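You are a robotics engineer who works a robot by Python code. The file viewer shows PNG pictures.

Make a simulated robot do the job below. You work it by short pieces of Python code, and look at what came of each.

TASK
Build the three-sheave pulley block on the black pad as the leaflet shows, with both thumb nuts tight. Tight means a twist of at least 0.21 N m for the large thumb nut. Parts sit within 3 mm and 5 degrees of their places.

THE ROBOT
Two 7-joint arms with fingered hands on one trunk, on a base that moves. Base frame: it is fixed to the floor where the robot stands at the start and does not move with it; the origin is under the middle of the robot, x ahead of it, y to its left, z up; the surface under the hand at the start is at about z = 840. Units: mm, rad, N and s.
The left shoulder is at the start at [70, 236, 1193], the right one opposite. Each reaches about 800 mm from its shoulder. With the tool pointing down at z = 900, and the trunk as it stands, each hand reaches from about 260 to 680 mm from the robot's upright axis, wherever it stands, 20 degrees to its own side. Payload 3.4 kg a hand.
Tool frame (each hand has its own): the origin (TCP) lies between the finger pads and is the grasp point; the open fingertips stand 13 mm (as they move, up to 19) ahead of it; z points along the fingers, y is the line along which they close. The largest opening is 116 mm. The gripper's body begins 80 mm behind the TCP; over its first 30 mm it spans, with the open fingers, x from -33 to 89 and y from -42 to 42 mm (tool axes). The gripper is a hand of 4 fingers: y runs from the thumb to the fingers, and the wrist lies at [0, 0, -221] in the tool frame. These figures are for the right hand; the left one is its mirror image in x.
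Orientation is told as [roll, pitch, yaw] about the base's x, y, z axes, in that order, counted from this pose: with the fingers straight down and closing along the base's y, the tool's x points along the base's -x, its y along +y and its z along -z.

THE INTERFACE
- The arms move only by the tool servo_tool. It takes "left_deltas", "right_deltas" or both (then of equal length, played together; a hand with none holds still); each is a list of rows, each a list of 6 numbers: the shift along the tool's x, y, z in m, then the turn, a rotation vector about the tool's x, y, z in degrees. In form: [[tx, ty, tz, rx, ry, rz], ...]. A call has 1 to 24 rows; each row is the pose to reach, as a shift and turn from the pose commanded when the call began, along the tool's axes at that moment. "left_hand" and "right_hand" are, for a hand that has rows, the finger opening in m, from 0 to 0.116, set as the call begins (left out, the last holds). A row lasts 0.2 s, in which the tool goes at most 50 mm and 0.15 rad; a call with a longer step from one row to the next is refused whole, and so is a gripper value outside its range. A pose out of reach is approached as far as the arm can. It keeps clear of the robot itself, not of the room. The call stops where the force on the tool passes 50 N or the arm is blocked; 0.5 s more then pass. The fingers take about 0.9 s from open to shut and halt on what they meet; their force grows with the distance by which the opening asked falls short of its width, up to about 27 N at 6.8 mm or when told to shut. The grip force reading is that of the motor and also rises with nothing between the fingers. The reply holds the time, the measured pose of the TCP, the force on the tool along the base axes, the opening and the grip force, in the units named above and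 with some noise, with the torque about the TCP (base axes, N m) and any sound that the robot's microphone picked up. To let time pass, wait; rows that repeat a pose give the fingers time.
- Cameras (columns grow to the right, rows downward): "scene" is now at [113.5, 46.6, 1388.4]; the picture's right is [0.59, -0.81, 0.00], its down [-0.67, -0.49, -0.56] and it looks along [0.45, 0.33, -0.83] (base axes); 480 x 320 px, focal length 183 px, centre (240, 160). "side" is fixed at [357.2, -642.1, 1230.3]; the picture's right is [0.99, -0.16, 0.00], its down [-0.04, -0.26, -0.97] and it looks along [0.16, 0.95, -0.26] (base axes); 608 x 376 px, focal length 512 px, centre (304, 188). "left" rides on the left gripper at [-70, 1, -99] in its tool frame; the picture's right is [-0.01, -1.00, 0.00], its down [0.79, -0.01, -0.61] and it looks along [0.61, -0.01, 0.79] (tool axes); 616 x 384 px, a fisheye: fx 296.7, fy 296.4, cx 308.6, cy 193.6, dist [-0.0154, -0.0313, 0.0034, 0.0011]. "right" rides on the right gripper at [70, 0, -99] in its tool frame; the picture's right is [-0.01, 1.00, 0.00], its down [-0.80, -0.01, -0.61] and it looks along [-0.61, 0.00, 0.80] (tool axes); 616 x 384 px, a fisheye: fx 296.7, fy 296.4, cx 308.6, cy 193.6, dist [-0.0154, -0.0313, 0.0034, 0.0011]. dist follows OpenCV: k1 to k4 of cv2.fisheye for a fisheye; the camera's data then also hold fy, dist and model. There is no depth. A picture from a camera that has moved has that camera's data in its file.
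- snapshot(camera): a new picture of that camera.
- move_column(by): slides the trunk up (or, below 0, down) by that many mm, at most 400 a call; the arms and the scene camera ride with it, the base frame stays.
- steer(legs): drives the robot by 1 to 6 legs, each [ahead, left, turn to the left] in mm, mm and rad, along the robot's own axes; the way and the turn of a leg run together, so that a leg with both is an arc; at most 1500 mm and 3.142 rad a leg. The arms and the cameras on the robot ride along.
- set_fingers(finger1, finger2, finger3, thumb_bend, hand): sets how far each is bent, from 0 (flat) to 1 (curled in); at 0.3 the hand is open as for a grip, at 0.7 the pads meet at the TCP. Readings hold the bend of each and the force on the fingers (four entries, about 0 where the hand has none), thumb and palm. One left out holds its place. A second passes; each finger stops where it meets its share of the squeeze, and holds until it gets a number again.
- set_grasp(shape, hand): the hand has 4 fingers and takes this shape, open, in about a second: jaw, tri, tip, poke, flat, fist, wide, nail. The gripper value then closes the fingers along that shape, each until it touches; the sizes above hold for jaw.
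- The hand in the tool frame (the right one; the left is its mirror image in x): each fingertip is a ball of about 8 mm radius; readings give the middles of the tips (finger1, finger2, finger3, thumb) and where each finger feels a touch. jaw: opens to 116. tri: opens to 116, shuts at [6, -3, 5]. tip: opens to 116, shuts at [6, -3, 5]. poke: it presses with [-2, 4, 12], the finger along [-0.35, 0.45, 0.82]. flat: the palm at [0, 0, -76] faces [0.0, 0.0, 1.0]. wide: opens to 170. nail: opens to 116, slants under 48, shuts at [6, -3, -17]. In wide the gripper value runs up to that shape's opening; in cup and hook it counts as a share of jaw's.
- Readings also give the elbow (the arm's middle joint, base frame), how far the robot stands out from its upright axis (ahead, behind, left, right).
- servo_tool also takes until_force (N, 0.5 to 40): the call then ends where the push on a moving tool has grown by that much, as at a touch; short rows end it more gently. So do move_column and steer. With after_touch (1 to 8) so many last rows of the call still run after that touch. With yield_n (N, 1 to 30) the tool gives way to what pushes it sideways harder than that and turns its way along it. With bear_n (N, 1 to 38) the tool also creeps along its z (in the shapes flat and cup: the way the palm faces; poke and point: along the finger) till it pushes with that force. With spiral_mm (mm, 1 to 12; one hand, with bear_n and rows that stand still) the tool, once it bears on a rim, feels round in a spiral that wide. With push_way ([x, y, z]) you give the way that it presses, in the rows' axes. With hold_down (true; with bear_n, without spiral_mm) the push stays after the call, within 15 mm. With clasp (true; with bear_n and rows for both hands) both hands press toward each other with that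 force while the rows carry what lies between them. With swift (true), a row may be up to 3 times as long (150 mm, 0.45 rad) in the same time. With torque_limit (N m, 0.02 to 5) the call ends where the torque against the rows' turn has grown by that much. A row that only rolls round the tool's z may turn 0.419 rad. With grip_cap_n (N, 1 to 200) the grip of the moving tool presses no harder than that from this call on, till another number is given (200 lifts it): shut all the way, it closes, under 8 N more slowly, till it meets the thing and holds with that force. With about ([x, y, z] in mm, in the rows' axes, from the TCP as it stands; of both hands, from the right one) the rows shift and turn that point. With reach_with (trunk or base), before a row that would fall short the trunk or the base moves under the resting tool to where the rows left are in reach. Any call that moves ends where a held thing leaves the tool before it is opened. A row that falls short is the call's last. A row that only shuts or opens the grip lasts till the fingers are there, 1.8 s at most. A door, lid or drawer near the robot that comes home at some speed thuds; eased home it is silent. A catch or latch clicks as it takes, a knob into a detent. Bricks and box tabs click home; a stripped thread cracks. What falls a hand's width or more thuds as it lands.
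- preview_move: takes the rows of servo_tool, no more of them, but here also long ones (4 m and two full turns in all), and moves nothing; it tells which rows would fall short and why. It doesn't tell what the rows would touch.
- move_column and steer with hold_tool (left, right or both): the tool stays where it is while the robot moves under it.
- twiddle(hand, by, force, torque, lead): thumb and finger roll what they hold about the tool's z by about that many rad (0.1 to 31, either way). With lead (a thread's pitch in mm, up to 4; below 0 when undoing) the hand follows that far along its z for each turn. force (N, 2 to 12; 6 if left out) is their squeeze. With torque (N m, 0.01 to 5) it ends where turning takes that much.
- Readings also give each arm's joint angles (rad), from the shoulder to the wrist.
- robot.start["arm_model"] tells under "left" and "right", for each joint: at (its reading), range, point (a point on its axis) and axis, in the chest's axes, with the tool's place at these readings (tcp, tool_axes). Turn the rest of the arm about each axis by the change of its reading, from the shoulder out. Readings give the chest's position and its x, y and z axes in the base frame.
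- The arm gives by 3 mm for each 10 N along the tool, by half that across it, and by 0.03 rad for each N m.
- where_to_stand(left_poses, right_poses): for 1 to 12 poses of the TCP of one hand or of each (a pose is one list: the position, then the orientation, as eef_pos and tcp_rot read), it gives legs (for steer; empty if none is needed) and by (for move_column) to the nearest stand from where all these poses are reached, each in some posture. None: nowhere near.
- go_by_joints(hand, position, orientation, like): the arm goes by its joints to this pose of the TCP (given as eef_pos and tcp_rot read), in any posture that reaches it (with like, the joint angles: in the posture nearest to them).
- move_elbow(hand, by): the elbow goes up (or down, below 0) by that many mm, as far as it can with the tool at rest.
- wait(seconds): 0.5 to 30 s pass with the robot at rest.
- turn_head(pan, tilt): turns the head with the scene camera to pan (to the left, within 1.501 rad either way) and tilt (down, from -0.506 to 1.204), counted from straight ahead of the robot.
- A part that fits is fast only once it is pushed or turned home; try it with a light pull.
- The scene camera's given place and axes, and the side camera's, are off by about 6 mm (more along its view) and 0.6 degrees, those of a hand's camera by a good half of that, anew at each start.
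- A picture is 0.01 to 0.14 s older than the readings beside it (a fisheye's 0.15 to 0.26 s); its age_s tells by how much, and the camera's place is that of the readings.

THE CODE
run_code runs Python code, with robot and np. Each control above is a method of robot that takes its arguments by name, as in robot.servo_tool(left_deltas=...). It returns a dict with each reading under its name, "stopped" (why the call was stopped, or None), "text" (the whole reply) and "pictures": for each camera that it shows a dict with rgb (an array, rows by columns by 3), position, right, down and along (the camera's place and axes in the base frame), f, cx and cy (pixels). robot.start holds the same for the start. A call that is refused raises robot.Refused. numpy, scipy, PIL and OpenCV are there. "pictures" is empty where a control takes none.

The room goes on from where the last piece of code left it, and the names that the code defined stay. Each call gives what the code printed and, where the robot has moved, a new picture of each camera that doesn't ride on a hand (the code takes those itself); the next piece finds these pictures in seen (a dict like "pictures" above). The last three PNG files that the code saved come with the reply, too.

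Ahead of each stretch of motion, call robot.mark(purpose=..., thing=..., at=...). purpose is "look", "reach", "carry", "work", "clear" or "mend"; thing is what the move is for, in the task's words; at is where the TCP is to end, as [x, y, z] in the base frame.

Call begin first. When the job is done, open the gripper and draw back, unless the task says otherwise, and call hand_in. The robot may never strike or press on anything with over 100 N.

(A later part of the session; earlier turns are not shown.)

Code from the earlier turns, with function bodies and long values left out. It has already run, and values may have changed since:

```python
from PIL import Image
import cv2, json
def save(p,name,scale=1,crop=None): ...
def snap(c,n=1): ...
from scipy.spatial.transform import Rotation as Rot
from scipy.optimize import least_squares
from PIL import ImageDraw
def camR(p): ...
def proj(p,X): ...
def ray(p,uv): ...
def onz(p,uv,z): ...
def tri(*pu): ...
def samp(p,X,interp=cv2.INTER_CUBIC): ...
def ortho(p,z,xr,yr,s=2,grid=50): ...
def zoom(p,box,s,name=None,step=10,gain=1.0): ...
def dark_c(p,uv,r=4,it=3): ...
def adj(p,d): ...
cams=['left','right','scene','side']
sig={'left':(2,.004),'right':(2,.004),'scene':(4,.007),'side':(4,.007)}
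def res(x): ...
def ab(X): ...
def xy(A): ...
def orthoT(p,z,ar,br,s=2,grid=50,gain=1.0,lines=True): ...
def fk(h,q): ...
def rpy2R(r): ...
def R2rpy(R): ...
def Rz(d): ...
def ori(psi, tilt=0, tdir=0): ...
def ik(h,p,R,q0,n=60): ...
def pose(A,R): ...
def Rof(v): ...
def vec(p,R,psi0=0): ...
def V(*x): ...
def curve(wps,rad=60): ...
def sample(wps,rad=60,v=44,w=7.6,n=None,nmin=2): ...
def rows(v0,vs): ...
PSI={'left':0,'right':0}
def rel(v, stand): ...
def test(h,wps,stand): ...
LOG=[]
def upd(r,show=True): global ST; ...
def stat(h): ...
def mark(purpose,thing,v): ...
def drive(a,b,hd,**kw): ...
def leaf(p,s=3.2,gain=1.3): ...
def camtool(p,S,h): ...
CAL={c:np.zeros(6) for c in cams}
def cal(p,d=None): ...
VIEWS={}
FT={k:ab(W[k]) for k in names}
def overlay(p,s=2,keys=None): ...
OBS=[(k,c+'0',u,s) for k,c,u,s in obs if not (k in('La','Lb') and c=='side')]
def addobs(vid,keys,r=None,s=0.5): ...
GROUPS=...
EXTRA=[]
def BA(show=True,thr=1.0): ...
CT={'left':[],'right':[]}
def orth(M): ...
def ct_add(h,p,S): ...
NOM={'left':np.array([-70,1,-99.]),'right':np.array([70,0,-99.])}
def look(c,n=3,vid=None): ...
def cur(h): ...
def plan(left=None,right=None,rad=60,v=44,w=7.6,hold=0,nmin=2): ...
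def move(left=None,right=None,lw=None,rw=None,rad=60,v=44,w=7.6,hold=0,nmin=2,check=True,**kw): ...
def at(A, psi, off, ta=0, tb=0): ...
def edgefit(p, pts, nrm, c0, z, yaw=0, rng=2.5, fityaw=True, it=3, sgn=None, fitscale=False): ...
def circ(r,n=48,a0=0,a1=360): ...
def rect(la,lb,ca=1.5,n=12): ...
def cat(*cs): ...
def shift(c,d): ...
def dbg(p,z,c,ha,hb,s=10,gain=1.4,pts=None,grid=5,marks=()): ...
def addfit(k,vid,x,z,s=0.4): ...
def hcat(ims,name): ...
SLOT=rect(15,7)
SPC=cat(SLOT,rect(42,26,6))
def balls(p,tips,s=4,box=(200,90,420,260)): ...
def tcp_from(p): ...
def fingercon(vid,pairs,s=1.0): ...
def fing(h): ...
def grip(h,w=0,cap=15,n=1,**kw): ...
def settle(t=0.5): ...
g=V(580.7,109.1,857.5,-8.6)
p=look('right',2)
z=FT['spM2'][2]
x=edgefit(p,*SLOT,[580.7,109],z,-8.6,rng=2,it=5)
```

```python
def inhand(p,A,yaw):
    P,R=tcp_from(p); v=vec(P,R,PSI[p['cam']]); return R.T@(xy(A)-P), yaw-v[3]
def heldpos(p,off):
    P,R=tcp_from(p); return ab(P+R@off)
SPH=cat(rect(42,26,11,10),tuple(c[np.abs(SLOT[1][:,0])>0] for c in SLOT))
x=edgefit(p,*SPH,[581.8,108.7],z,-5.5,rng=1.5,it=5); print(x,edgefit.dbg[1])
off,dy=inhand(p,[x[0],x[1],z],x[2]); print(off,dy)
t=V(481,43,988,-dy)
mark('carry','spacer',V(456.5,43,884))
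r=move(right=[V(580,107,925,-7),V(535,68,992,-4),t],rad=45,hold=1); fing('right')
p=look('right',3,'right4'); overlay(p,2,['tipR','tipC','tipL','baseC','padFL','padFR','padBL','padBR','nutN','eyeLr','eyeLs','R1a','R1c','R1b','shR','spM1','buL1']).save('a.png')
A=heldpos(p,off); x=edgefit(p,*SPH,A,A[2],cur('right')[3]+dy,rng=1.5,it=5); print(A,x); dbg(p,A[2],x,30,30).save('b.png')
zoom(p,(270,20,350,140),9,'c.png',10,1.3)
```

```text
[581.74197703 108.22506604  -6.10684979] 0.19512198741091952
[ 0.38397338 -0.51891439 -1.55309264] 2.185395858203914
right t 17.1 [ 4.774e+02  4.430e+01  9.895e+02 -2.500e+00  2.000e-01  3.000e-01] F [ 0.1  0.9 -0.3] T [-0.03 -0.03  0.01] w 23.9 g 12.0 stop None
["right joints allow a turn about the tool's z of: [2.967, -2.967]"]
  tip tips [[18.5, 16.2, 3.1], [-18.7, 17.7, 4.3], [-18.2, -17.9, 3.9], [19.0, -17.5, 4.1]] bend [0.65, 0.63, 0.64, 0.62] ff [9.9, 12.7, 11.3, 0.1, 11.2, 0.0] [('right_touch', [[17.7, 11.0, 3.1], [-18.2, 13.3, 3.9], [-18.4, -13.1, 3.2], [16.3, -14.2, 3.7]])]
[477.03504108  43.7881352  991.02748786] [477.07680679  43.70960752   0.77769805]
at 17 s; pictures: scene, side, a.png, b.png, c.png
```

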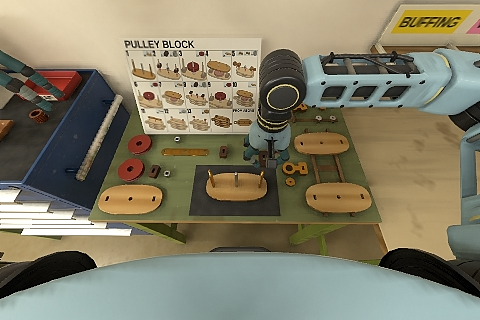

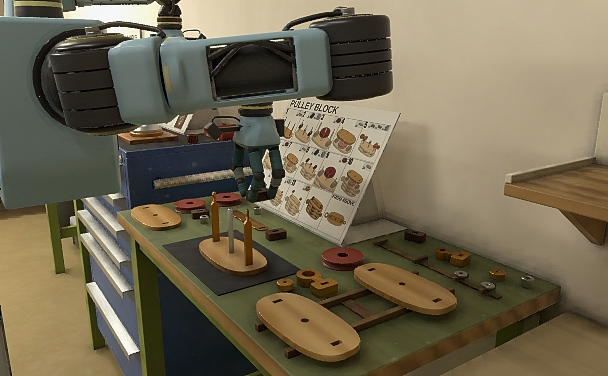

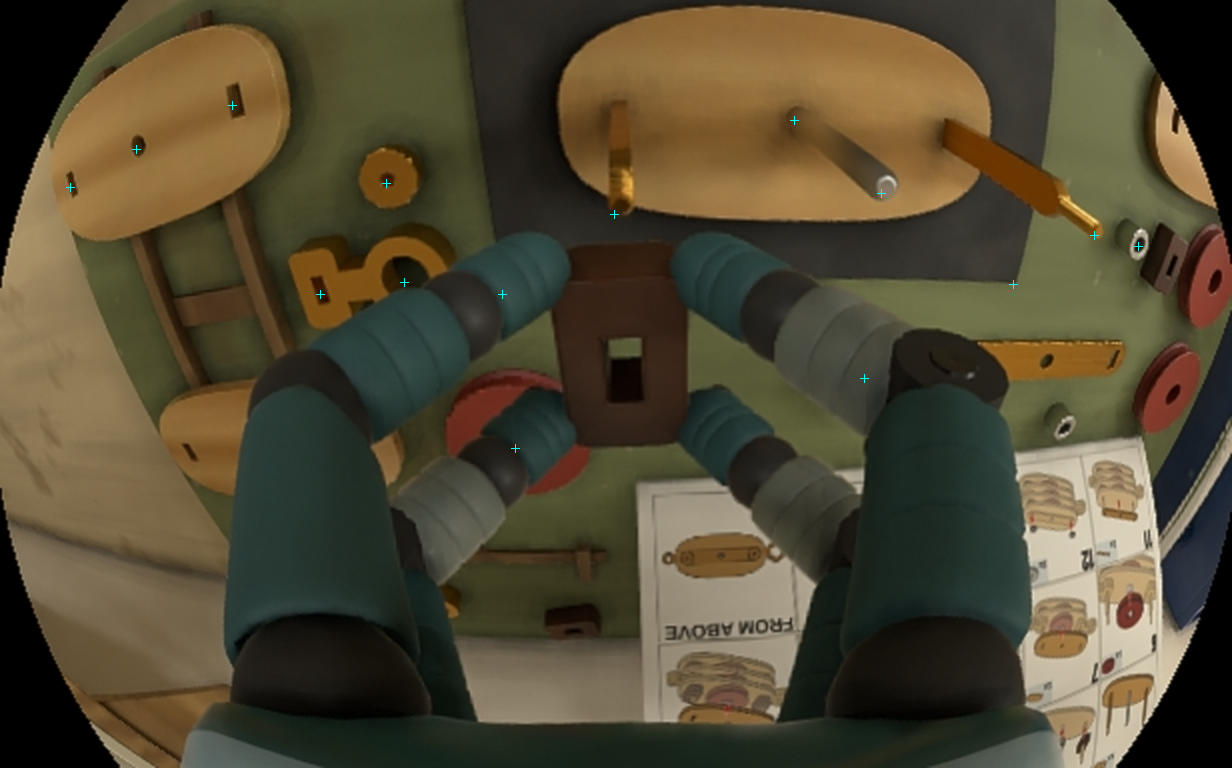

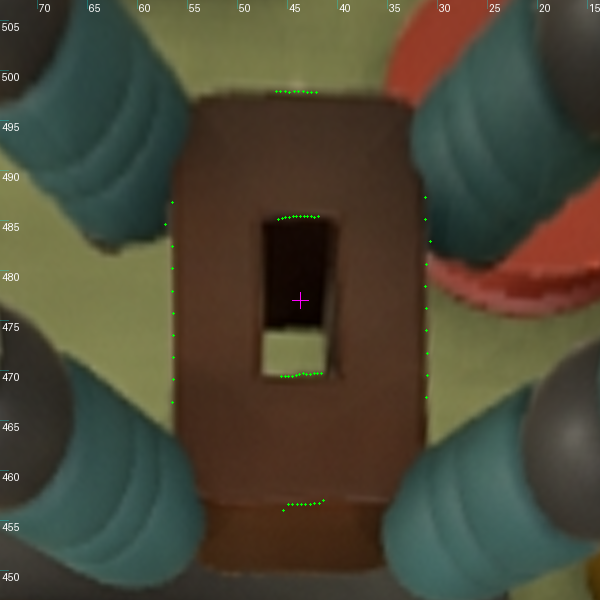

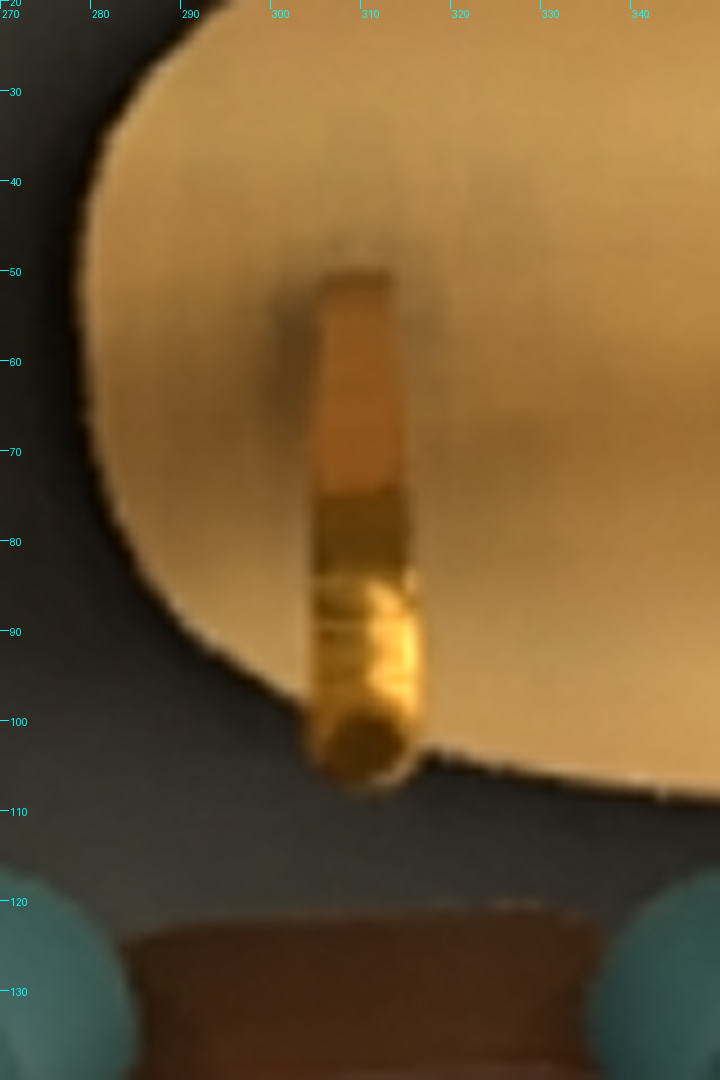

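```python
def autofit(vid,keys,show='a.png'):
    p=VIEWS[vid]; ims=[]
    for k in keys:
        z=FT[k][2]
        if k.startswith('sh'): x=edgefit(p,*circ(10.7),FT[k],z,fityaw=False,fitscale=True,rng=3,it=4)
        elif k.startswith('bu') or k.endswith('c'): x=edgefit(p,*circ(5.5),FT[k],z,fityaw=False,fitscale=True,rng=3,it=4)
        elif k.startswith('nut'): x=edgefit(p,*circ(3),FT[k],z,fityaw=False,fitscale=True,rng=3,it=4)
        elif k=='eyeLr': x=edgefit(p,*circ(12),FT[k],z,fityaw=False,fitscale=True,rng=3,it=4)
        else: x=edgefit(p,*SLOT,FT[k],z,YAW.get(k,0),fityaw=False,rng=3,it=4)
        print(k,np.round(x,1),np.round(x[:2]-FT[k][:2],1),np.round(edgefit.dbg[1:],2)); ims.append(dbg(p,z,x,16,16,5,grid=0))
        addfit(k,vid,x,z,0.4)
    if show: hcat(ims,show)
YAW={'spL':-10,'spM1':-3,'R1a':1.3,'R1b':1.3,'R2a':2.7,'R2b':2.7}
autofit('right4',['R1a','R1c','R1b','nutN','eyeLs','buL1','buL2','shL1','shL2'])
hcat([zoom(p,(420,70,460,110),12,gain=1.2),zoom(p,(525,90,565,130),12,gain=1.2),zoom(p,(490,120,530,160),12,gain=1.2)],'b.png')
```

```text
R1a [ 417.  -117.     1.3] [-1.5  2. ] [0.29 0.  ]
R1c [ 418.6 -187.6    0. ] [-1.7  2.1] [0.11 0.2 ]
R1b [ 420.3 -258.     1.3] [-1.5  2.4] [0.12 0.  ]
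nutN [470.4 -54.2   0. ] [-1.6  0.9] [0.11 0.13]
eyeLs [ 517.8 -101.1    0. ] [-1.8  0.7] [0.13 0.  ]
buL1 [497.2 340.7   0. ] [-1.1  1. ] [ 0.19 -0.25]
buL2 [634.8 332.    0. ] [-0.8  0.9] [ 0.3  -0.63]
shL1 [513.1 463.7   0. ] [-0.3  0.9] [ 0.2  -0.56]
shL2 [614.6 463.5   0. ] [-0.3  0.6] [ 0.2  -0.83]
at 17 s; pictures: a.png, b.png
```

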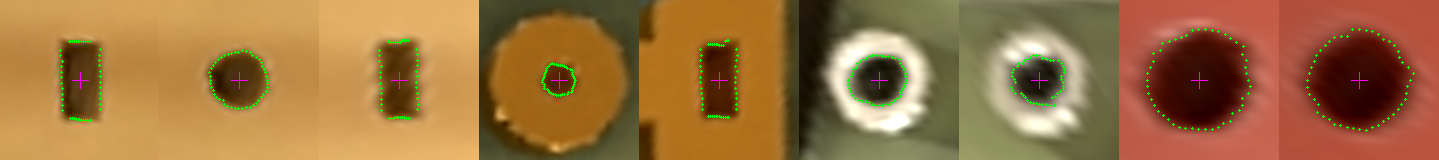

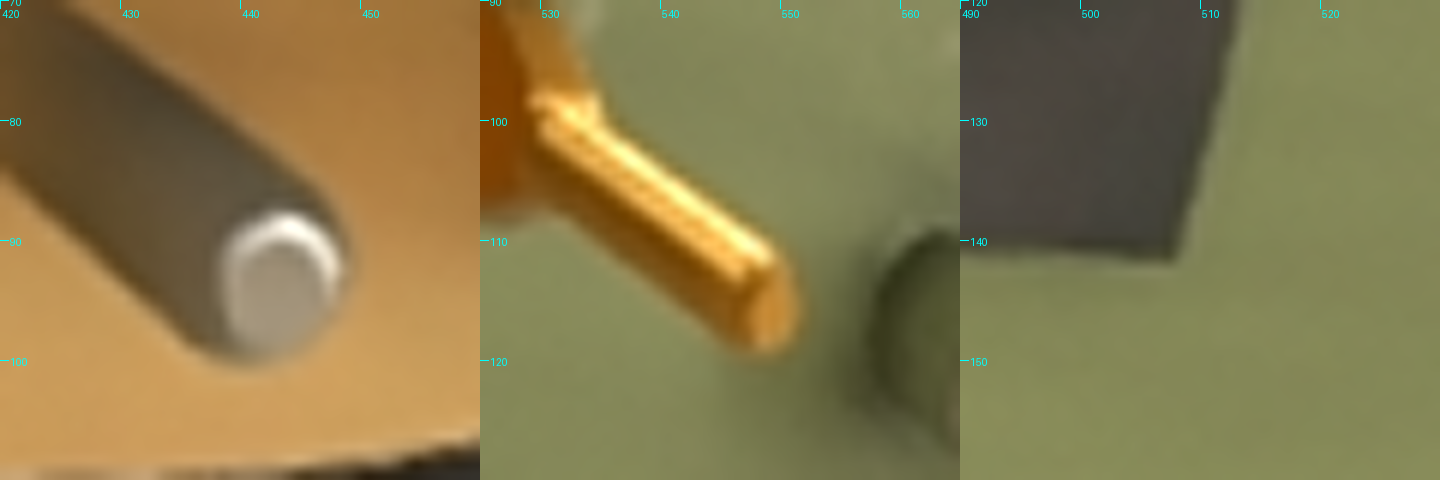

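```python
for k,u in dict(tipR=(310.7,103.3),tipC=(443.3,94.8),tipL=(549.2,115.7),padBL=(508,141.8)).items(): OBS.append((k,'right4',np.array(u),0.35))
BA(thr=0.9)
for k in ['spM2','spM1','tipL','tipR','tipC','baseC','padBL','buL1','R1c','Lc','tabBR']: print(k,np.round(FT[k],1))
print(ab(onz(cal(p),(310.7,103.3),FT['tipR'][2])), ab(onz(cal(p),(309.5,50),855)))
A=heldpos(p,off); x=edgefit(p,*SPH,A,A[2],0,rng=1.5,it=5); print(A,x,cur('right'))
```

```text
left [ 1.87  1.28  3.04  0.25 -0.03 -0.23] [1.   1.62 0.95 0.21 0.1  0.09]
right [-0.4  -0.28  3.07 -0.01 -0.41  0.02] [0.34 0.44 1.25 0.05 0.08 0.06]
scene [ 0.51  0.99 -6.75  0.71  0.11  0.59] [1.92 2.17 1.25 0.19 0.15 0.09]
side [-4.11 -1.33  4.76 -0.01 -0.05  0.09] [1.78 1.99 1.8  0.1  0.09 0.09]
rms 0.6775598300190585 [('shL2', 'side0', [0.3, 1.2]), ('spL', 'right0', [0.1, 0.9]), ('spM1', 'left0', [1.1, 0.1]), ('spM2', 'left0', [0.2, 1.1]), ('eyeSr', 'side0', [-0.9, 0.2]), ('tipR', 'left0', [-1.3, 1.1]), ('tipR', 'right0', [-0.1, -1.1]), ('padBR', 'right0', [0.4, 1.3]), ('shL1', 'left1', [0.2, -1.0]), ('spL', 'left1', [-0.0, -1.3]), ('buL1', 'left1', [-0.1, -0.9]), ('R1b', 'right1', [0.3, -1.1]), ('eyeSr', 'right1', [-1.5, 1.7]), ('padBL', 'left1', [-0.5, -1.1]), ('eyeLr', 'right2', [1.1, -0.9]), ('padBL', 'right2', [1.0, -0.6])]
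spM2 [575.1 107.5 858.9]
spM1 [583.5 161.9 858.9]
tipL [455.9 185.5 959. ]
tipR [454.9  44.4 958.9]
tipC [455.9 115.2 942.9]
baseC [456.  114.3 854.4]
padBL [535.7 253.5 843.6]
buL1 [497.4 340.3 857.9]
R1c [ 419.3 -188.9  862.1]
Lc [413.5 435.6 851.8]
tabBR [ 867.2 -309.2  840.4]
[454.89864568  44.42186111 958.94906975] [447.64143942  44.38396544 855.        ]
[477.03504108  43.7881352  991.02748786] [477.22564314  43.46964012   1.01238419] [ 4.77445415e+02  4.42975519e+01  9.89478006e+02 -2.48687056e+00
  1.56822180e-01  2.82613077e-01]
at 17 s; pictures: none, as the robot has not moved
```

```python
off,dy=inhand(p,[x[0],x[1],A[2]],x[2]); print(off,dy)
POST={'R':np.array([454.9,44.4]),'C':np.array([455.6,115.0]),'L':np.array([455.9,185.6])}
def over(P,ztop,off,dy,yaw=0): return at([P[0],P[1],ztop],yaw-dy,off)
t=over(POST['R'],959+17.5+4,off,dy,-0.3); print(t)
r=move(right=[t+V(3,0,3),t],v=14,rad=8)
p=look('right',2); A=heldpos(p,off); print(A)
t2=over(POST['R'],959+17.5-14,off,dy,-0.3)
```

```text
[ 0.17972986 -0.82883656 -1.55414193] 3.499254752408217
[455.13425434  45.21510598 978.94585807  -3.79925475   0.
   0.        ]
right t 18.5 [ 4.579e+02  4.300e+01  9.795e+02 -3.500e+00  2.000e-01 -4.000e-01] F [ 0.5 -0.6  0.1] T [ 0.04 -0.03  0.  ] w 24.2 g 11.9 stop None
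["right joints allow a turn about the tool's z of: [2.967, -2.967]"]
[457.62478034  42.22354574 981.06242917]
at 19 s; pictures: scene, side
```

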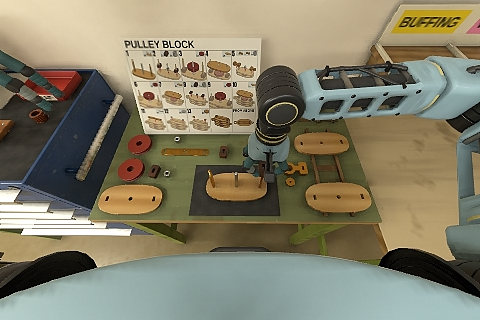

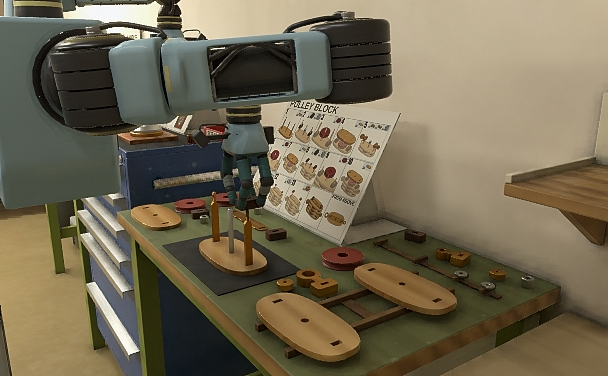

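```python
def nudge(h,d,n=2,dpsi=0,hold=0,**kw):
    v0=cur(h); d=np.r_[d,dpsi,0,0]; fr=list(np.arange(1,n+1)/n)+[1]*hold
    r=upd(robot.servo_tool(**{h+'_deltas':rows(v0,[v0+d*f for f in fr])},**kw)); stat(h)
    ex=[l for l in r['text'].split('\n') if not l.startswith(('left_','right_','clock','trunk t','robot x','stands','chest','head p','right joints','left joints'))]
    if ex: print(ex)
    print('  moved',np.round(cur(h)-v0,1),'asked',np.round(d[:4],1)); return r
r=nudge('right',np.r_[POST['R']-A[:2],-2.5])
p=look('right',2); A=heldpos(p,off); print(A)
print([l['right_joint angles'] for l in LOG[-3:]])
zoom(p,(260,60,370,240),6,'a.png',10,1.4)
```

```text
right t 19.6 [ 4.552e+02  4.830e+01  9.758e+02 -3.500e+00  1.000e-01 -3.000e-01] F [0.4 0.1 0.2] T [0.   0.   0.02] w 24.1 g 11.6 stop None
  moved [-2.7  5.2 -3.7  0.  -0.1  0.1] asked [-2.7  2.2 -2.5  0. ]
[454.97404963  47.45100392 977.36027466]
[[1.693, 0.599, -1.627, 2.122, 1.658, -1.525, 0.007], [1.677, 0.59, -1.644, 2.189, 1.63, -1.515, 0.099], [1.67, 0.579, -1.648, 2.189, 1.623, -1.51, 0.11]]
at 20 s; pictures: scene, side, a.png
```

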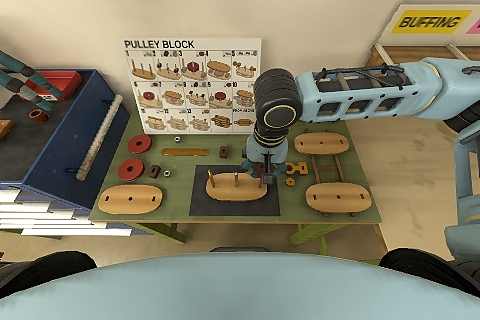

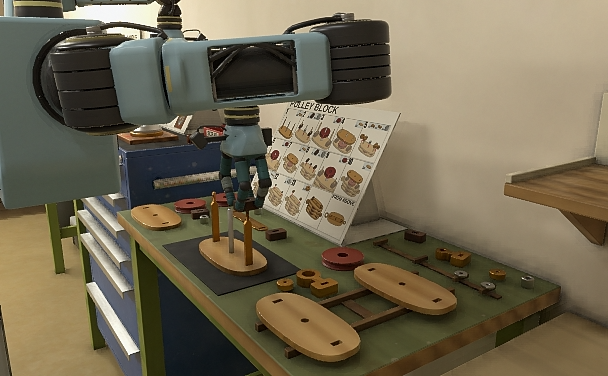

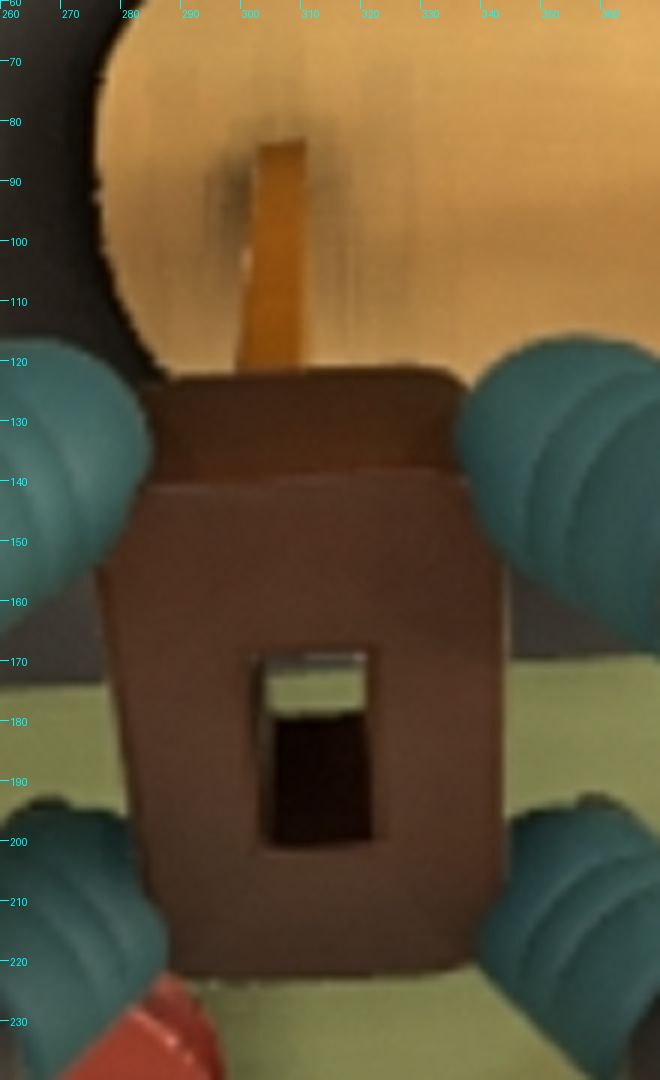

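```python
print(cur('left'))
settle(); stat('right'); print(cur('left'))
for l in LOG: print(l['clock'],np.round(ab(l['chest position']),1),np.round(ab(l['chest axes'][2])*1000,1),np.round(ab(l['left_eef_pos']),1),np.round(ab(l['right_eef_pos']),1))
```

```text
[ 5.17615325e+02  5.33675717e+02  1.14463098e+03  8.53891576e-01
 -1.01136240e-01 -1.89767862e-01]
right t 20.1 [ 4.553e+02  4.820e+01  9.758e+02 -3.500e+00  1.000e-01 -3.000e-01] F [-0.5 -0.6 -0.1] T [-0.    0.01 -0.01] w 24.1 g 10.9 stop None
[ 5.17604245e+02  5.33653992e+02  1.14463937e+03  8.55929029e-01
 -1.07600089e-01 -2.00916254e-01]
2.2 [ 123.5  103.4 1194. ] [   2.9    3.3 1000. ] [ 517.3  535.1 1145.3] [ 556.6  158.3 1231.7]
3.6 [ 122.7  101.2 1192. ] [   2.4    1.8 1000. ] [ 516.4  531.9 1144.3] [ 557.1  156.1 1233.4]
4.5 [ 122.7  101.2 1192. ] [   2.4    1.8 1000. ] [ 516.4  531.9 1144.3] [ 557.1  156.1 1233.3]
7.7 [ 123.3  101.  1191.4] [   2.6    1.5 1000. ] [ 516.4  531.9 1144.3] [580.  107.9 898.9]
8.9 [ 122.2  101.9 1195.5] [   2.6    1.5 1000. ] [ 516.4  531.9 1144.3] [574.6 108.  860.1]
10.1 [ 122.3  102.  1195.5] [   2.6    1.5 1000. ] [ 516.6  531.9 1144.2] [574.7 107.8 860. ]
10.6 [ 122.1  102.  1195.5] [   2.4    1.4 1000. ] [ 516.4  531.9 1144.3] [574.5 107.9 860.3]
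12.0 [ 122.2  101.9 1195.5] [   2.6    1.5 1000. ] [ 516.4  531.9 1144.3] [574.6 107.9 860.1]
13.1 [ 122.3  102.  1195.5] [   2.6    1.6 1000. ] [ 516.6  531.9 1144.2] [583.2 109.6 856.3]
14.9 [ 122.2  101.9 1195.5] [   2.6    1.5 1000. ] [ 516.5  531.8 1144.3] [583.4 109.4 856.6]
17.1 [ 123.1  100.3 1194.2] [   2.3    1.1 1000. ] [ 516.6  531.9 1144.2] [477.9  41.6 990.1]
18.5 [ 122.9  100.2 1194.2] [   2.1    1.  1000. ] [ 516.4  531.7 1144.3] [456.9  42.6 978.9]
19.6 [ 122.9  100.3 1194.2] [   2.2    1.1 1000. ] [ 516.4  531.8 1144.3] [455.   46.7 975.2]
20.1 [ 123.   100.4 1194.2] [   2.2    1.1 1000. ] [ 516.4  531.9 1144.3] [455.1  46.7 975.2]
at 20 s; pictures: scene, side
```

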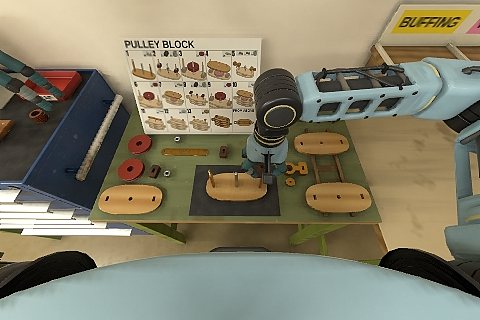

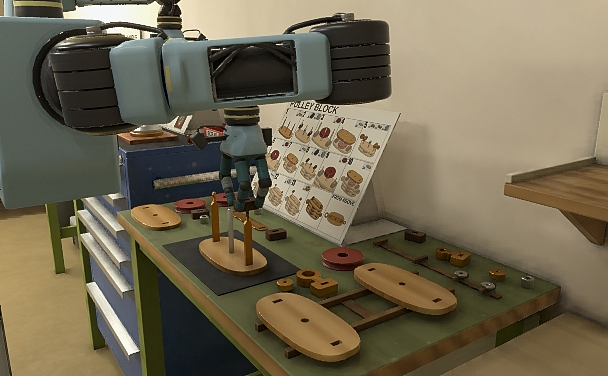

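```python
p=look('right',3,'right5')
n0=len(OBS); autofit('right5',['R1a','R1c','R1b','nutN','eyeLs','buL1','buL2','shL1','shL2'],None)
hcat([zoom(p,(420,100,480,160),8,gain=1.2),zoom(p,(535,120,595,180),8,gain=1.2),zoom(p,(490,140,550,200),8,gain=1.2)],'b.png')
save(p,'a.png',2)
for l in LOG[-4:-1]: print(np.round(fk('right',l['right_joint angles'])[0],1))
```

```text
R1a [ 418.5 -118.2    1.3] [ 0.8 -0.1] [0.39 0.  ]
R1c [ 420.2 -188.8    0. ] [0.9 0.1] [0.12 0.25]
R1b [ 421.7 -259.2    1.3] [0.9 0.7] [0.05 0.  ]
nutN [472.  -54.9   0. ] [ 1.2 -0.4] [0.1  0.33]
eyeLs [ 519.3 -102.9    0. ] [ 0.9 -1.6] [0.9 0. ]
buL1 [496.4 343.2   0. ] [-1.   2.9] [0.55 1.65]
buL2 [637.5 334.3   0. ] [2.4 2.7] [ 0.19 -0.37]
shL1 [514.8 466.8   0. ] [1.9 3.5] [ 0.24 -0.42]
shL2 [617.4 467.    0. ] [3.  3.8] [ 0.21 -0.6 ]
[ 353.8  -66.1 -202.7]
[ 332.5  -64.  -214. ]
[ 330.1  -61.  -217.2]
at 20 s; pictures: b.png, a.png
```

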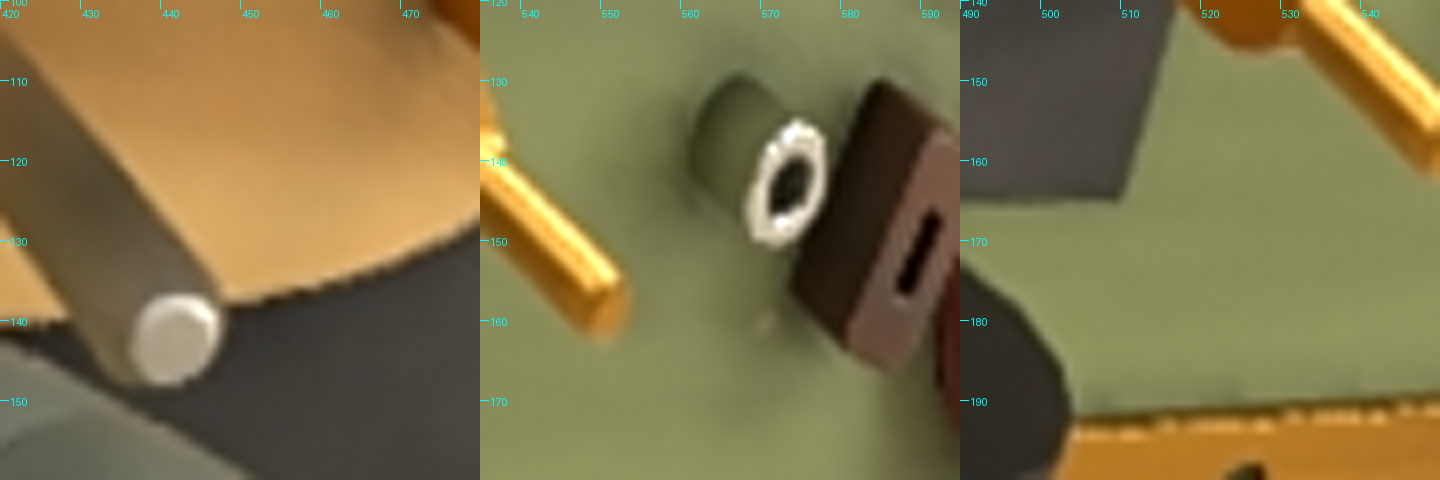

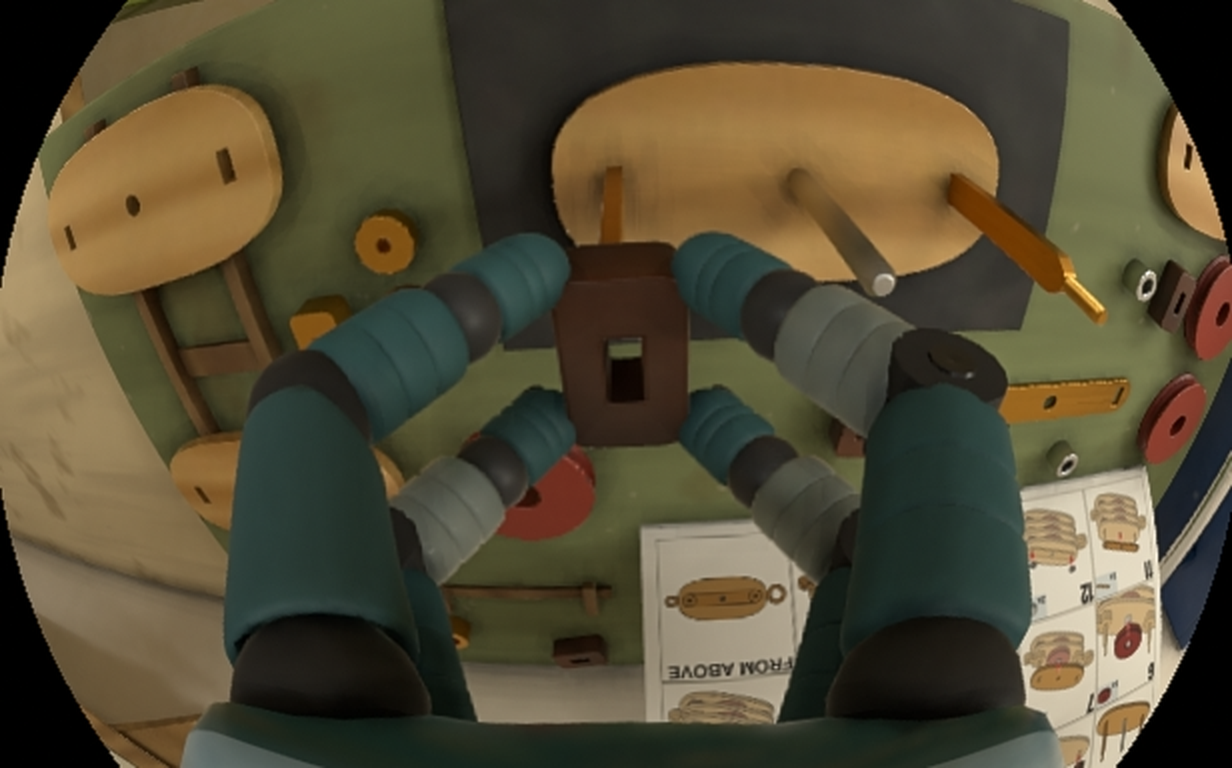

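```python
from scipy.sparse import lil_matrix
OBS[:]=[o for o in OBS if not (o[1]=='right5' and o[0] in('eyeLs','buL1'))]
for k,u in dict(tipC=(441.5,143),tipL=(551.3,159.3),padBL=(510,165),buL1=(573.5,143)).items(): OBS.append((k,'right5',np.array(u),0.35))
def rawp(p,e=None):
    raw=p.get('raw',p); e=raw.get('e',np.zeros(6)) if e is None else e
    return np.asarray(raw['position'])+e[:3], orth(camR(raw))@Rot.from_rotvec(e[3:]).as_matrix().T
def cal(p,d=None,e=None):
    d=CAL[p['cam']] if d is None else d
    P,M=rawp(p,e); q=dict(p); q['raw']=p.get('raw',p)
    q['position']=P+d[:3]@M
    q['right'],q['down'],q['along']=Rot.from_rotvec(d[3:]).as_matrix().T@M
    return q
def tcp_from(p):
    h=p['cam']; P,M=rawp(p)
    R=M.T@orth(np.mean([c[1] for c in CT[h]],0))
    return P-R@NOM[h],R
EXTRA.clear()
def fingercon(vid,pairs,s=1.0):
    p=dict(VIEWS[vid]); p['e']=np.zeros(6); P,R=tcp_from(p)
    for t,u in pairs:
        EXTRA.append(lambda X,D,t=np.array(t,float),u=np.array(u,float):(proj(cal(p,D[p['cam']]),P+R@t)-u)/s)
fingercon('right2',[((19,0,5),(313.1,136.15)),((-19,0,5),(312.9,210.8))])
SE=np.array([.8,.8,.8,.0012,.0012,.0012])
def BA(show=True,thr=1.0):
    ks=sorted({o[0] for o in OBS}); idx={k:i for i,k in enumerate(ks)}
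    byv={}
    for k,vid,u,s in OBS: byv.setdefault(vid,[]).append((idx[k],u,s))
    byv={v:(np.array([o[0] for o in l]),np.array([o[1] for o in l]),np.array([o[2] for o in l])[:,None]) for v,l in byv.items()}
    vs=list(byv); X=np.array([FT[k] for k in ks]); X0=X.copy(); nv=len(vs); N=24+6*nv+X.size
    hs=np.array([.01]*3+[1e-5]*3)
    for it in range(8):
        H=np.zeros((N,N)); gr=np.zeros(N); tot=[]
        def acc(cols,J,r):
            H[np.ix_(cols,cols)]+=J.T@J; gr[cols]+=J.T@r
        for j,v in enumerate(vs):
            i,u,s=byv[v]; p=VIEWS[v]; c=cams.index(p['cam']); d=CAL[p['cam']]; e=p.setdefault('e',np.zeros(6))
            f=lambda d,e,Y:(proj(cal(p,d,e),xy(Y))-u)/s
            r=f(d,e,X[i]); w=(1+(r**2).sum(1)/2)**-.25; tot.append(r.ravel())
            Jd=np.stack([(f(d+np.eye(6)[m]*hs[m],e,X[i])-r)/hs[m] for m in range(6)],-1)
            Je=np.stack([(f(d,e+np.eye(6)[m]*hs[m],X[i])-r)/hs[m] for m in range(6)],-1)
            Jx=np.stack([(f(d,e,X[i]+np.eye(3)[m]*.01)-r)/.01 for m in range(3)],-1)
            for n in range(len(i)):
                acc(np.r_[6*c:6*c+6,24+6*j:30+6*j,24+6*nv+3*i[n]:27+6*nv+3*i[n]],np.c_[Jd[n],Je[n],Jx[n]]*w[n],r[n]*w[n])
            acc(np.r_[24+6*j:30+6*j],np.diag(1/SE),e/SE)
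        for c,cn in enumerate(cams):
            sg=np.repeat(sig[cn],3); acc(np.r_[6*c:6*c+6],np.diag(1/sg),CAL[cn]/sg)
        for g in GROUPS:
            g=[idx[k] for k in g if k in idx]
            for a_,b_ in zip(g,g[1:]): acc(np.array([24+6*nv+3*a_+2,24+6*nv+3*b_+2]),np.array([[1,-1]])/.2,np.array([X[a_,2]-X[b_,2]])/.2)
        for k,(z,s) in ZFIX.items():
            acc(np.array([24+6*nv+3*idx[k]+2]),np.array([[1/s]]),np.array([(X[idx[k],2]-z)/s]))
        acc(np.r_[24+6*nv:N],np.eye(X.size)/50,(X-X0).ravel()/50)
        for f in EXTRA:
            r=f(None,CAL); J=np.zeros((len(r),24))
            for c,cn in enumerate(cams[:2]):
                for m in range(6): J[:,6*c+m]=(f(None,{**CAL,cn:CAL[cn]+np.eye(6)[m]*hs[m]})-r)/hs[m]
            acc(np.r_[0:24],J,r)
        dx=-np.linalg.solve(H,gr)
        for c,cn in enumerate(cams): CAL[cn]=CAL[cn]+dx[6*c:6*c+6]
        for j,v in enumerate(vs): VIEWS[v]['e']=VIEWS[v]['e']+dx[24+6*j:30+6*j]
        X=X+dx[24+6*nv:].reshape(-1,3)
    for k,i in idx.items(): FT[k]=X[i]
    if show:
        sd=np.sqrt(np.diag(np.linalg.inv(H))); U=np.array([1,1,1,57.3,57.3,57.3])
        for c,cn in enumerate(cams): print(cn,np.round(CAL[cn]*U,2),np.round(sd[6*c:6*c+6]*U,2))
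        for v in vs[-5:]: print(' ',v,np.round(np.r_[ab(VIEWS[v]['e'][:3]),ab(VIEWS[v]['e'][3:])*57.3],2))
        print('rms',np.sqrt(np.mean(np.concatenate(tot)**2)),[(k,v,np.round(proj(cal(VIEWS[v]),xy(FT[k]))-u,1).tolist()) for k,v,u,_ in OBS if np.abs(proj(cal(VIEWS[v]),xy(FT[k]))-u).max()>thr])
ZFIX={}
BA()
for k in ['tipL','tipR','tipC','baseC','spM1','padBL','buL1','R1c','Lc','tabBR']: print(k,np.round(FT[k],1))
for v in ['right3','right4','right5']: print(v,np.round(vec(*tcp_from(VIEWS[v])),2))
A=heldpos(p,off); x=edgefit(p,*SPH,A,A[2],0,rng=1.5,it=5); print(A,x); print(ab(onz(cal(p),(307,83.5),FT['baseC'][2])))
```

```text
left [ 0.67  0.8   1.89  0.17  0.04 -0.14] [1.1  1.35 1.05 0.16 0.11 0.11]
right [-0.14 -0.32  1.88 -0.01 -0.45 -0.1 ] [0.33 0.38 1.14 0.1  0.09 0.09]
scene [ 0.88 -1.54 -7.74  0.48  0.09  0.51] [1.95 2.05 1.43 0.18 0.16 0.12]
side [-2.79 -3.82  5.01 -0.13 -0.13  0.07] [1.98 1.97 2.14 0.12 0.12 0.11]
  right1 [-0.37  0.39  0.05  0.04  0.01 -0.02]
  scene1 [-0.17 -0.04  0.03 -0.01  0.01  0.01]
  right2 [-0.38  0.56 -0.16  0.03  0.01 -0.02]
  right4 [ 0.78 -0.86  0.25 -0.01 -0.01  0.02]
  right5 [-0.16 -0.4  -0.48 -0.1   0.04  0.  ]
rms 0.5630761454198479 [('shL2', 'side0', [0.5, 1.1]), ('spM2', 'left0', [-0.2, 1.4]), ('tipC', 'right0', [-1.0, -0.0]), ('eyeSr', 'right1', [-1.7, 1.9])]
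tipL [455.9 185.4 959.6]
tipR [455.1  43.7 959.6]
tipC [456.  114.7 943.1]
baseC [455.6 114.2 855.1]
spM1 [583.3 162.2 858.9]
padBL [535.2 253.4 844.3]
buL1 [497.  340.6 858. ]
R1c [ 419.3 -189.4  863.6]
Lc [413.1 436.3 851.6]
tabBR [ 866.8 -308.9  841.6]
right3 [ 5.7472e+02  1.0861e+02  8.5860e+02 -3.2800e+00 -7.0000e-02  1.3000e-01]
right4 [ 4.7822e+02  4.3400e+01  9.8973e+02 -2.4700e+00  1.5000e-01  2.5000e-01]
right5 [ 4.5508e+02  4.7620e+01  9.7528e+02 -3.5500e+00  1.1000e-01 -3.6000e-01]
[454.84372377  46.81073915 976.8435461 ] [455.60868969  47.15138964   1.39139415]
[448.23240659  43.34604485 855.12344976]
at 20 s; pictures: none, as the robot has not moved
```

```python
def sell(ha,hb,n,m=120):
    t=np.linspace(0,2*np.pi,2000,endpoint=False)
    P=np.c_[ha*np.sign(np.cos(t))*np.abs(np.cos(t))**(2/n),hb*np.sign(np.sin(t))*np.abs(np.sin(t))**(2/n)]
    S=np.r_[0,np.cumsum(np.linalg.norm(np.diff(P,axis=0),axis=1))]; s=np.linspace(0,S[-1],m,endpoint=False)+0.3
    P=np.c_[np.interp(s,S,P[:,0]),np.interp(s,S,P[:,1])]
    N=np.c_[np.sign(P[:,0])*np.abs(P[:,0]/ha)**(n-1)/ha,np.sign(P[:,1])*np.abs(P[:,1]/hb)**(n-1)/hb]
    return P,N/np.linalg.norm(N,axis=1,keepdims=True)
ims=[]
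for vid,c,z in [('right4',(455.6,114.5),854.5),('right5',(455.6,114.5),854.5),('right5',FT['R1c'],863),('left1',FT['Lc'],851)]:
    q=VIEWS[vid]; prm=np.array([47,96,3.])
    x=np.r_[c[0],c[1],0]
    for it in range(3):
        x=edgefit(q,*sell(*prm),x,z,x[2],rng=3,it=2); E=edgefit.dbg[0]
        def rs(y):
            Q=(E-y[:2])@Rz(y[2])[:2,:2]; r=np.linalg.norm(Q,axis=1)
            return r*(1-(np.abs(Q[:,0]/y[3])**y[5]+np.abs(Q[:,1]/y[4])**y[5])**(-1/y[5]))
        s=least_squares(rs,np.r_[x,prm],loss='cauchy',f_scale=0.3); x,prm=s.x[:3],s.x[3:]
    print(vid,np.round(s.x,2),np.median(np.abs(s.fun))); ims.append(dbg(q,z,x,55,105,3.3,grid=0))
hcat(ims[:2],'a.png'); hcat(ims[2:],'b.png')
```

```text
right4 [ 4.5532e+02  1.1437e+02 -4.5000e-01  4.5770e+01  9.4640e+01  2.7700e+00] 0.09398489233575921
right5 [ 4.5545e+02  1.1430e+02 -3.4000e-01  4.6000e+01  9.4740e+01  2.7500e+00] 0.19771020344585
right5 [ 419.18 -186.92    1.95   45.83   97.42    2.73] 0.2006156710499729
left1 [4.1295e+02 4.3573e+02 1.8000e-01 4.5970e+01 9.4860e+01 2.8300e+00] 0.2114088200936982
at 20 s; pictures: a.png, b.png
```

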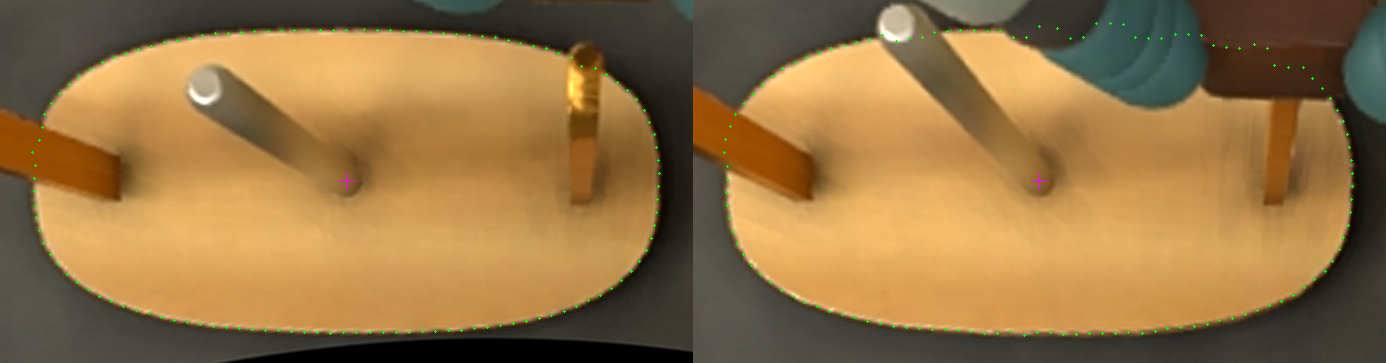

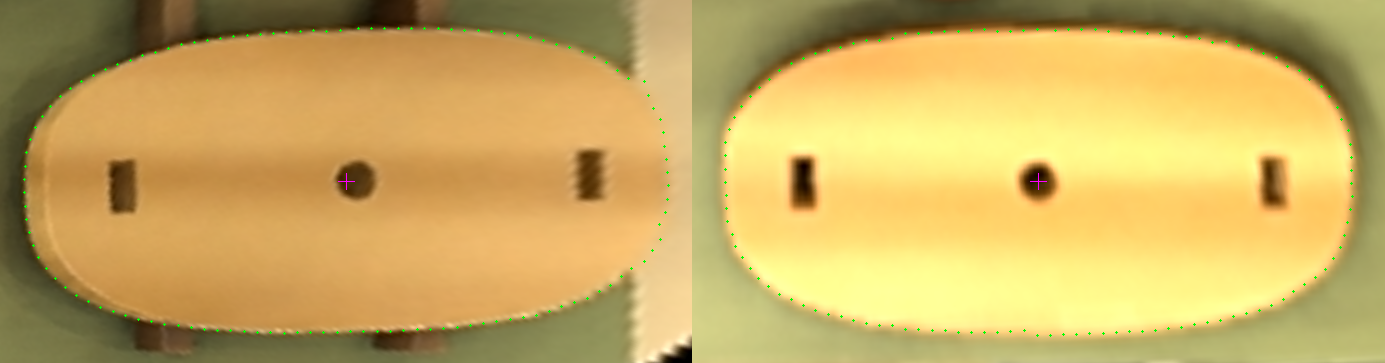

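```python
CHK=sell(46,94.8,2.8)
ASM=np.array([455.4,114.35,-0.4]); SP=70.9
def post(k): return ASM[:2]+Rz(ASM[2])[:2,:2]@[0,{'L':SP,'C':0,'R':-SP}[k]]
def place3(c,x,z,p=None):
    M=Rz(x[2] if len(x)>2 else 0)[:2,:2]; P=c[0]@M.T+np.asarray(x[:2]); N=c[1]@M.T
    if p is not None:
        k=((ab(cal(p)['position'])[:2]-P)*N).sum(1)<3; P,N=P[k],N[k]
    return np.c_[P,np.full(len(P),z)],N
def fmask(I):
    return (I[...,1]>I[...,0]+8)&(I[...,2]>I[...,0]+4)
def locate(p,cs,rng=3.0,show=None,it=4):
    P=np.vstack([c[0] for c in cs]); N=np.vstack([c[1] for c in cs]); N3=np.c_[N,np.zeros(len(N))]
    p['e']=p.get('e',np.zeros(6)).copy(); hs=np.array([.01]*3+[1e-5]*3)
    for k in range(it):
        q=cal(p); rg=rng if k<2 else rng*0.6; ts=np.arange(-rg,rg+.01,0.1)
        I=samp(q,xy(P[:,None,:]+ts[None,:,None]*N3[:,None,:]))
        bad=fmask(I).any(1)|(I.sum(2)<6).any(1)
        I=cv2.GaussianBlur(I,(0,0),sigmaX=2,sigmaY=0.3); G=np.linalg.norm(np.gradient(I,axis=1),axis=2)
        j=G.argmax(1); g=G.max(1); ok=(j>0)&(j<len(ts)-1)&~bad&(g>1.2)
        uv=proj(q,xy(P+ts[j][:,None]*N3))[ok]; Po,No=P[ok],N3[ok]
        sg=0.25*np.linalg.norm(xy(Po)-q['position'],axis=1)/150+0.15
        def f(e):
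            c=cal(p,e=e); d=ray(c,uv); X=ab(c['position']+d*((Po[:,2]-c['position'][2])/d[:,2])[:,None])
            return ((X-Po)*No).sum(1)/sg
        e=p['e']
        for m in range(8):
            r=f(e); J=np.stack([(f(e+np.eye(6)[i]*hs[i])-r)/hs[i] for i in range(6)],1)
            w=1/(1+(r/(3 if m<2 else 1))**2)
            e=e-np.linalg.solve(J.T@(J*w[:,None])+np.diag(1/(SE*[1.5,1.5,1.5,1,1,1])**2)*3,J.T@(w*r)+3*e/(SE*[1.5,1.5,1.5,1,1,1])**2)
        p['e']=e
    r=f(e); print('  locate: e',np.round(np.r_[ab(e[:3]),ab(e[3:])*57.3],2),'inliers',int((np.abs(r)<1).sum()),'/',len(r))
    if show:
        im=Image.fromarray(np.clip(p['rgb']*1.2,0,255).astype(np.uint8)).resize((1232,768),Image.LANCZOS); d=ImageDraw.Draw(im)
        for u,rr in zip(uv*2,r): d.ellipse([u[0]-1,u[1]-1,u[0]+1,u[1]+1],fill=(0,255,0) if abs(rr)<1 else (255,0,0))
        for k,z in (('L',959.6),('R',959.6),('C',943.1)):
            u=proj(cal(p),xy(np.r_[post(k),z]))*2; d.line([(u[0]-5,u[1]),(u[0]+5,u[1])],fill=(255,0,255)); d.line([(u[0],u[1]-5),(u[0],u[1]+5)],fill=(255,0,255))
        im.save(show)
    return vec(*tcp_from(p),PSI[p['cam']])
TOP=854.5
def asm_cs(p): return [place3(CHK,ASM,TOP,p)]
q=dict(VIEWS['right5']); q['e']=np.zeros(6); print(locate(q,asm_cs(q)))
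off,dy=inhand(p,[455.6,47.15,A[2]],1.4)
r=nudge('right',[-0.5,-3.2,0.5],dpsi=-1.2,hold=1)
p=look('right',3); print(locate(p,asm_cs(p),show='a.png')); A=heldpos(p,off); print(A,post('R'))
```

```text
locate: e [-0.45 -0.78 -0.16 -0.01  0.01  0.  ] inliers 48 / 56
[ 4.54837994e+02  4.73809286e+01  9.75637398e+02 -3.54693172e+00
  1.43848280e-01 -2.79263523e-01]
right t 20.8 [ 4.546e+02  4.280e+01  9.760e+02 -4.700e+00  0.000e+00 -4.000e-01] F [ 0.4  0.7 -0.4] T [ 0.    0.   -0.01] w 24.1 g 11.1 stop None
  moved [-0.7 -5.4  0.2 -1.1 -0.1 -0.1] asked [-0.5 -3.2  0.5 -1.2]
  locate: e [-0.72  1.72 -0.48  0.02  0.01  0.02] inliers 50 / 56
[ 4.53810023e+02  4.45340825e+01  9.75498495e+02 -4.67499516e+00
  3.24572140e-02 -3.41716871e-01]
[454.32526011  44.05625176 977.05646792] [454.90502864  43.45172778]
at 21 s; pictures: scene, side, a.png
```

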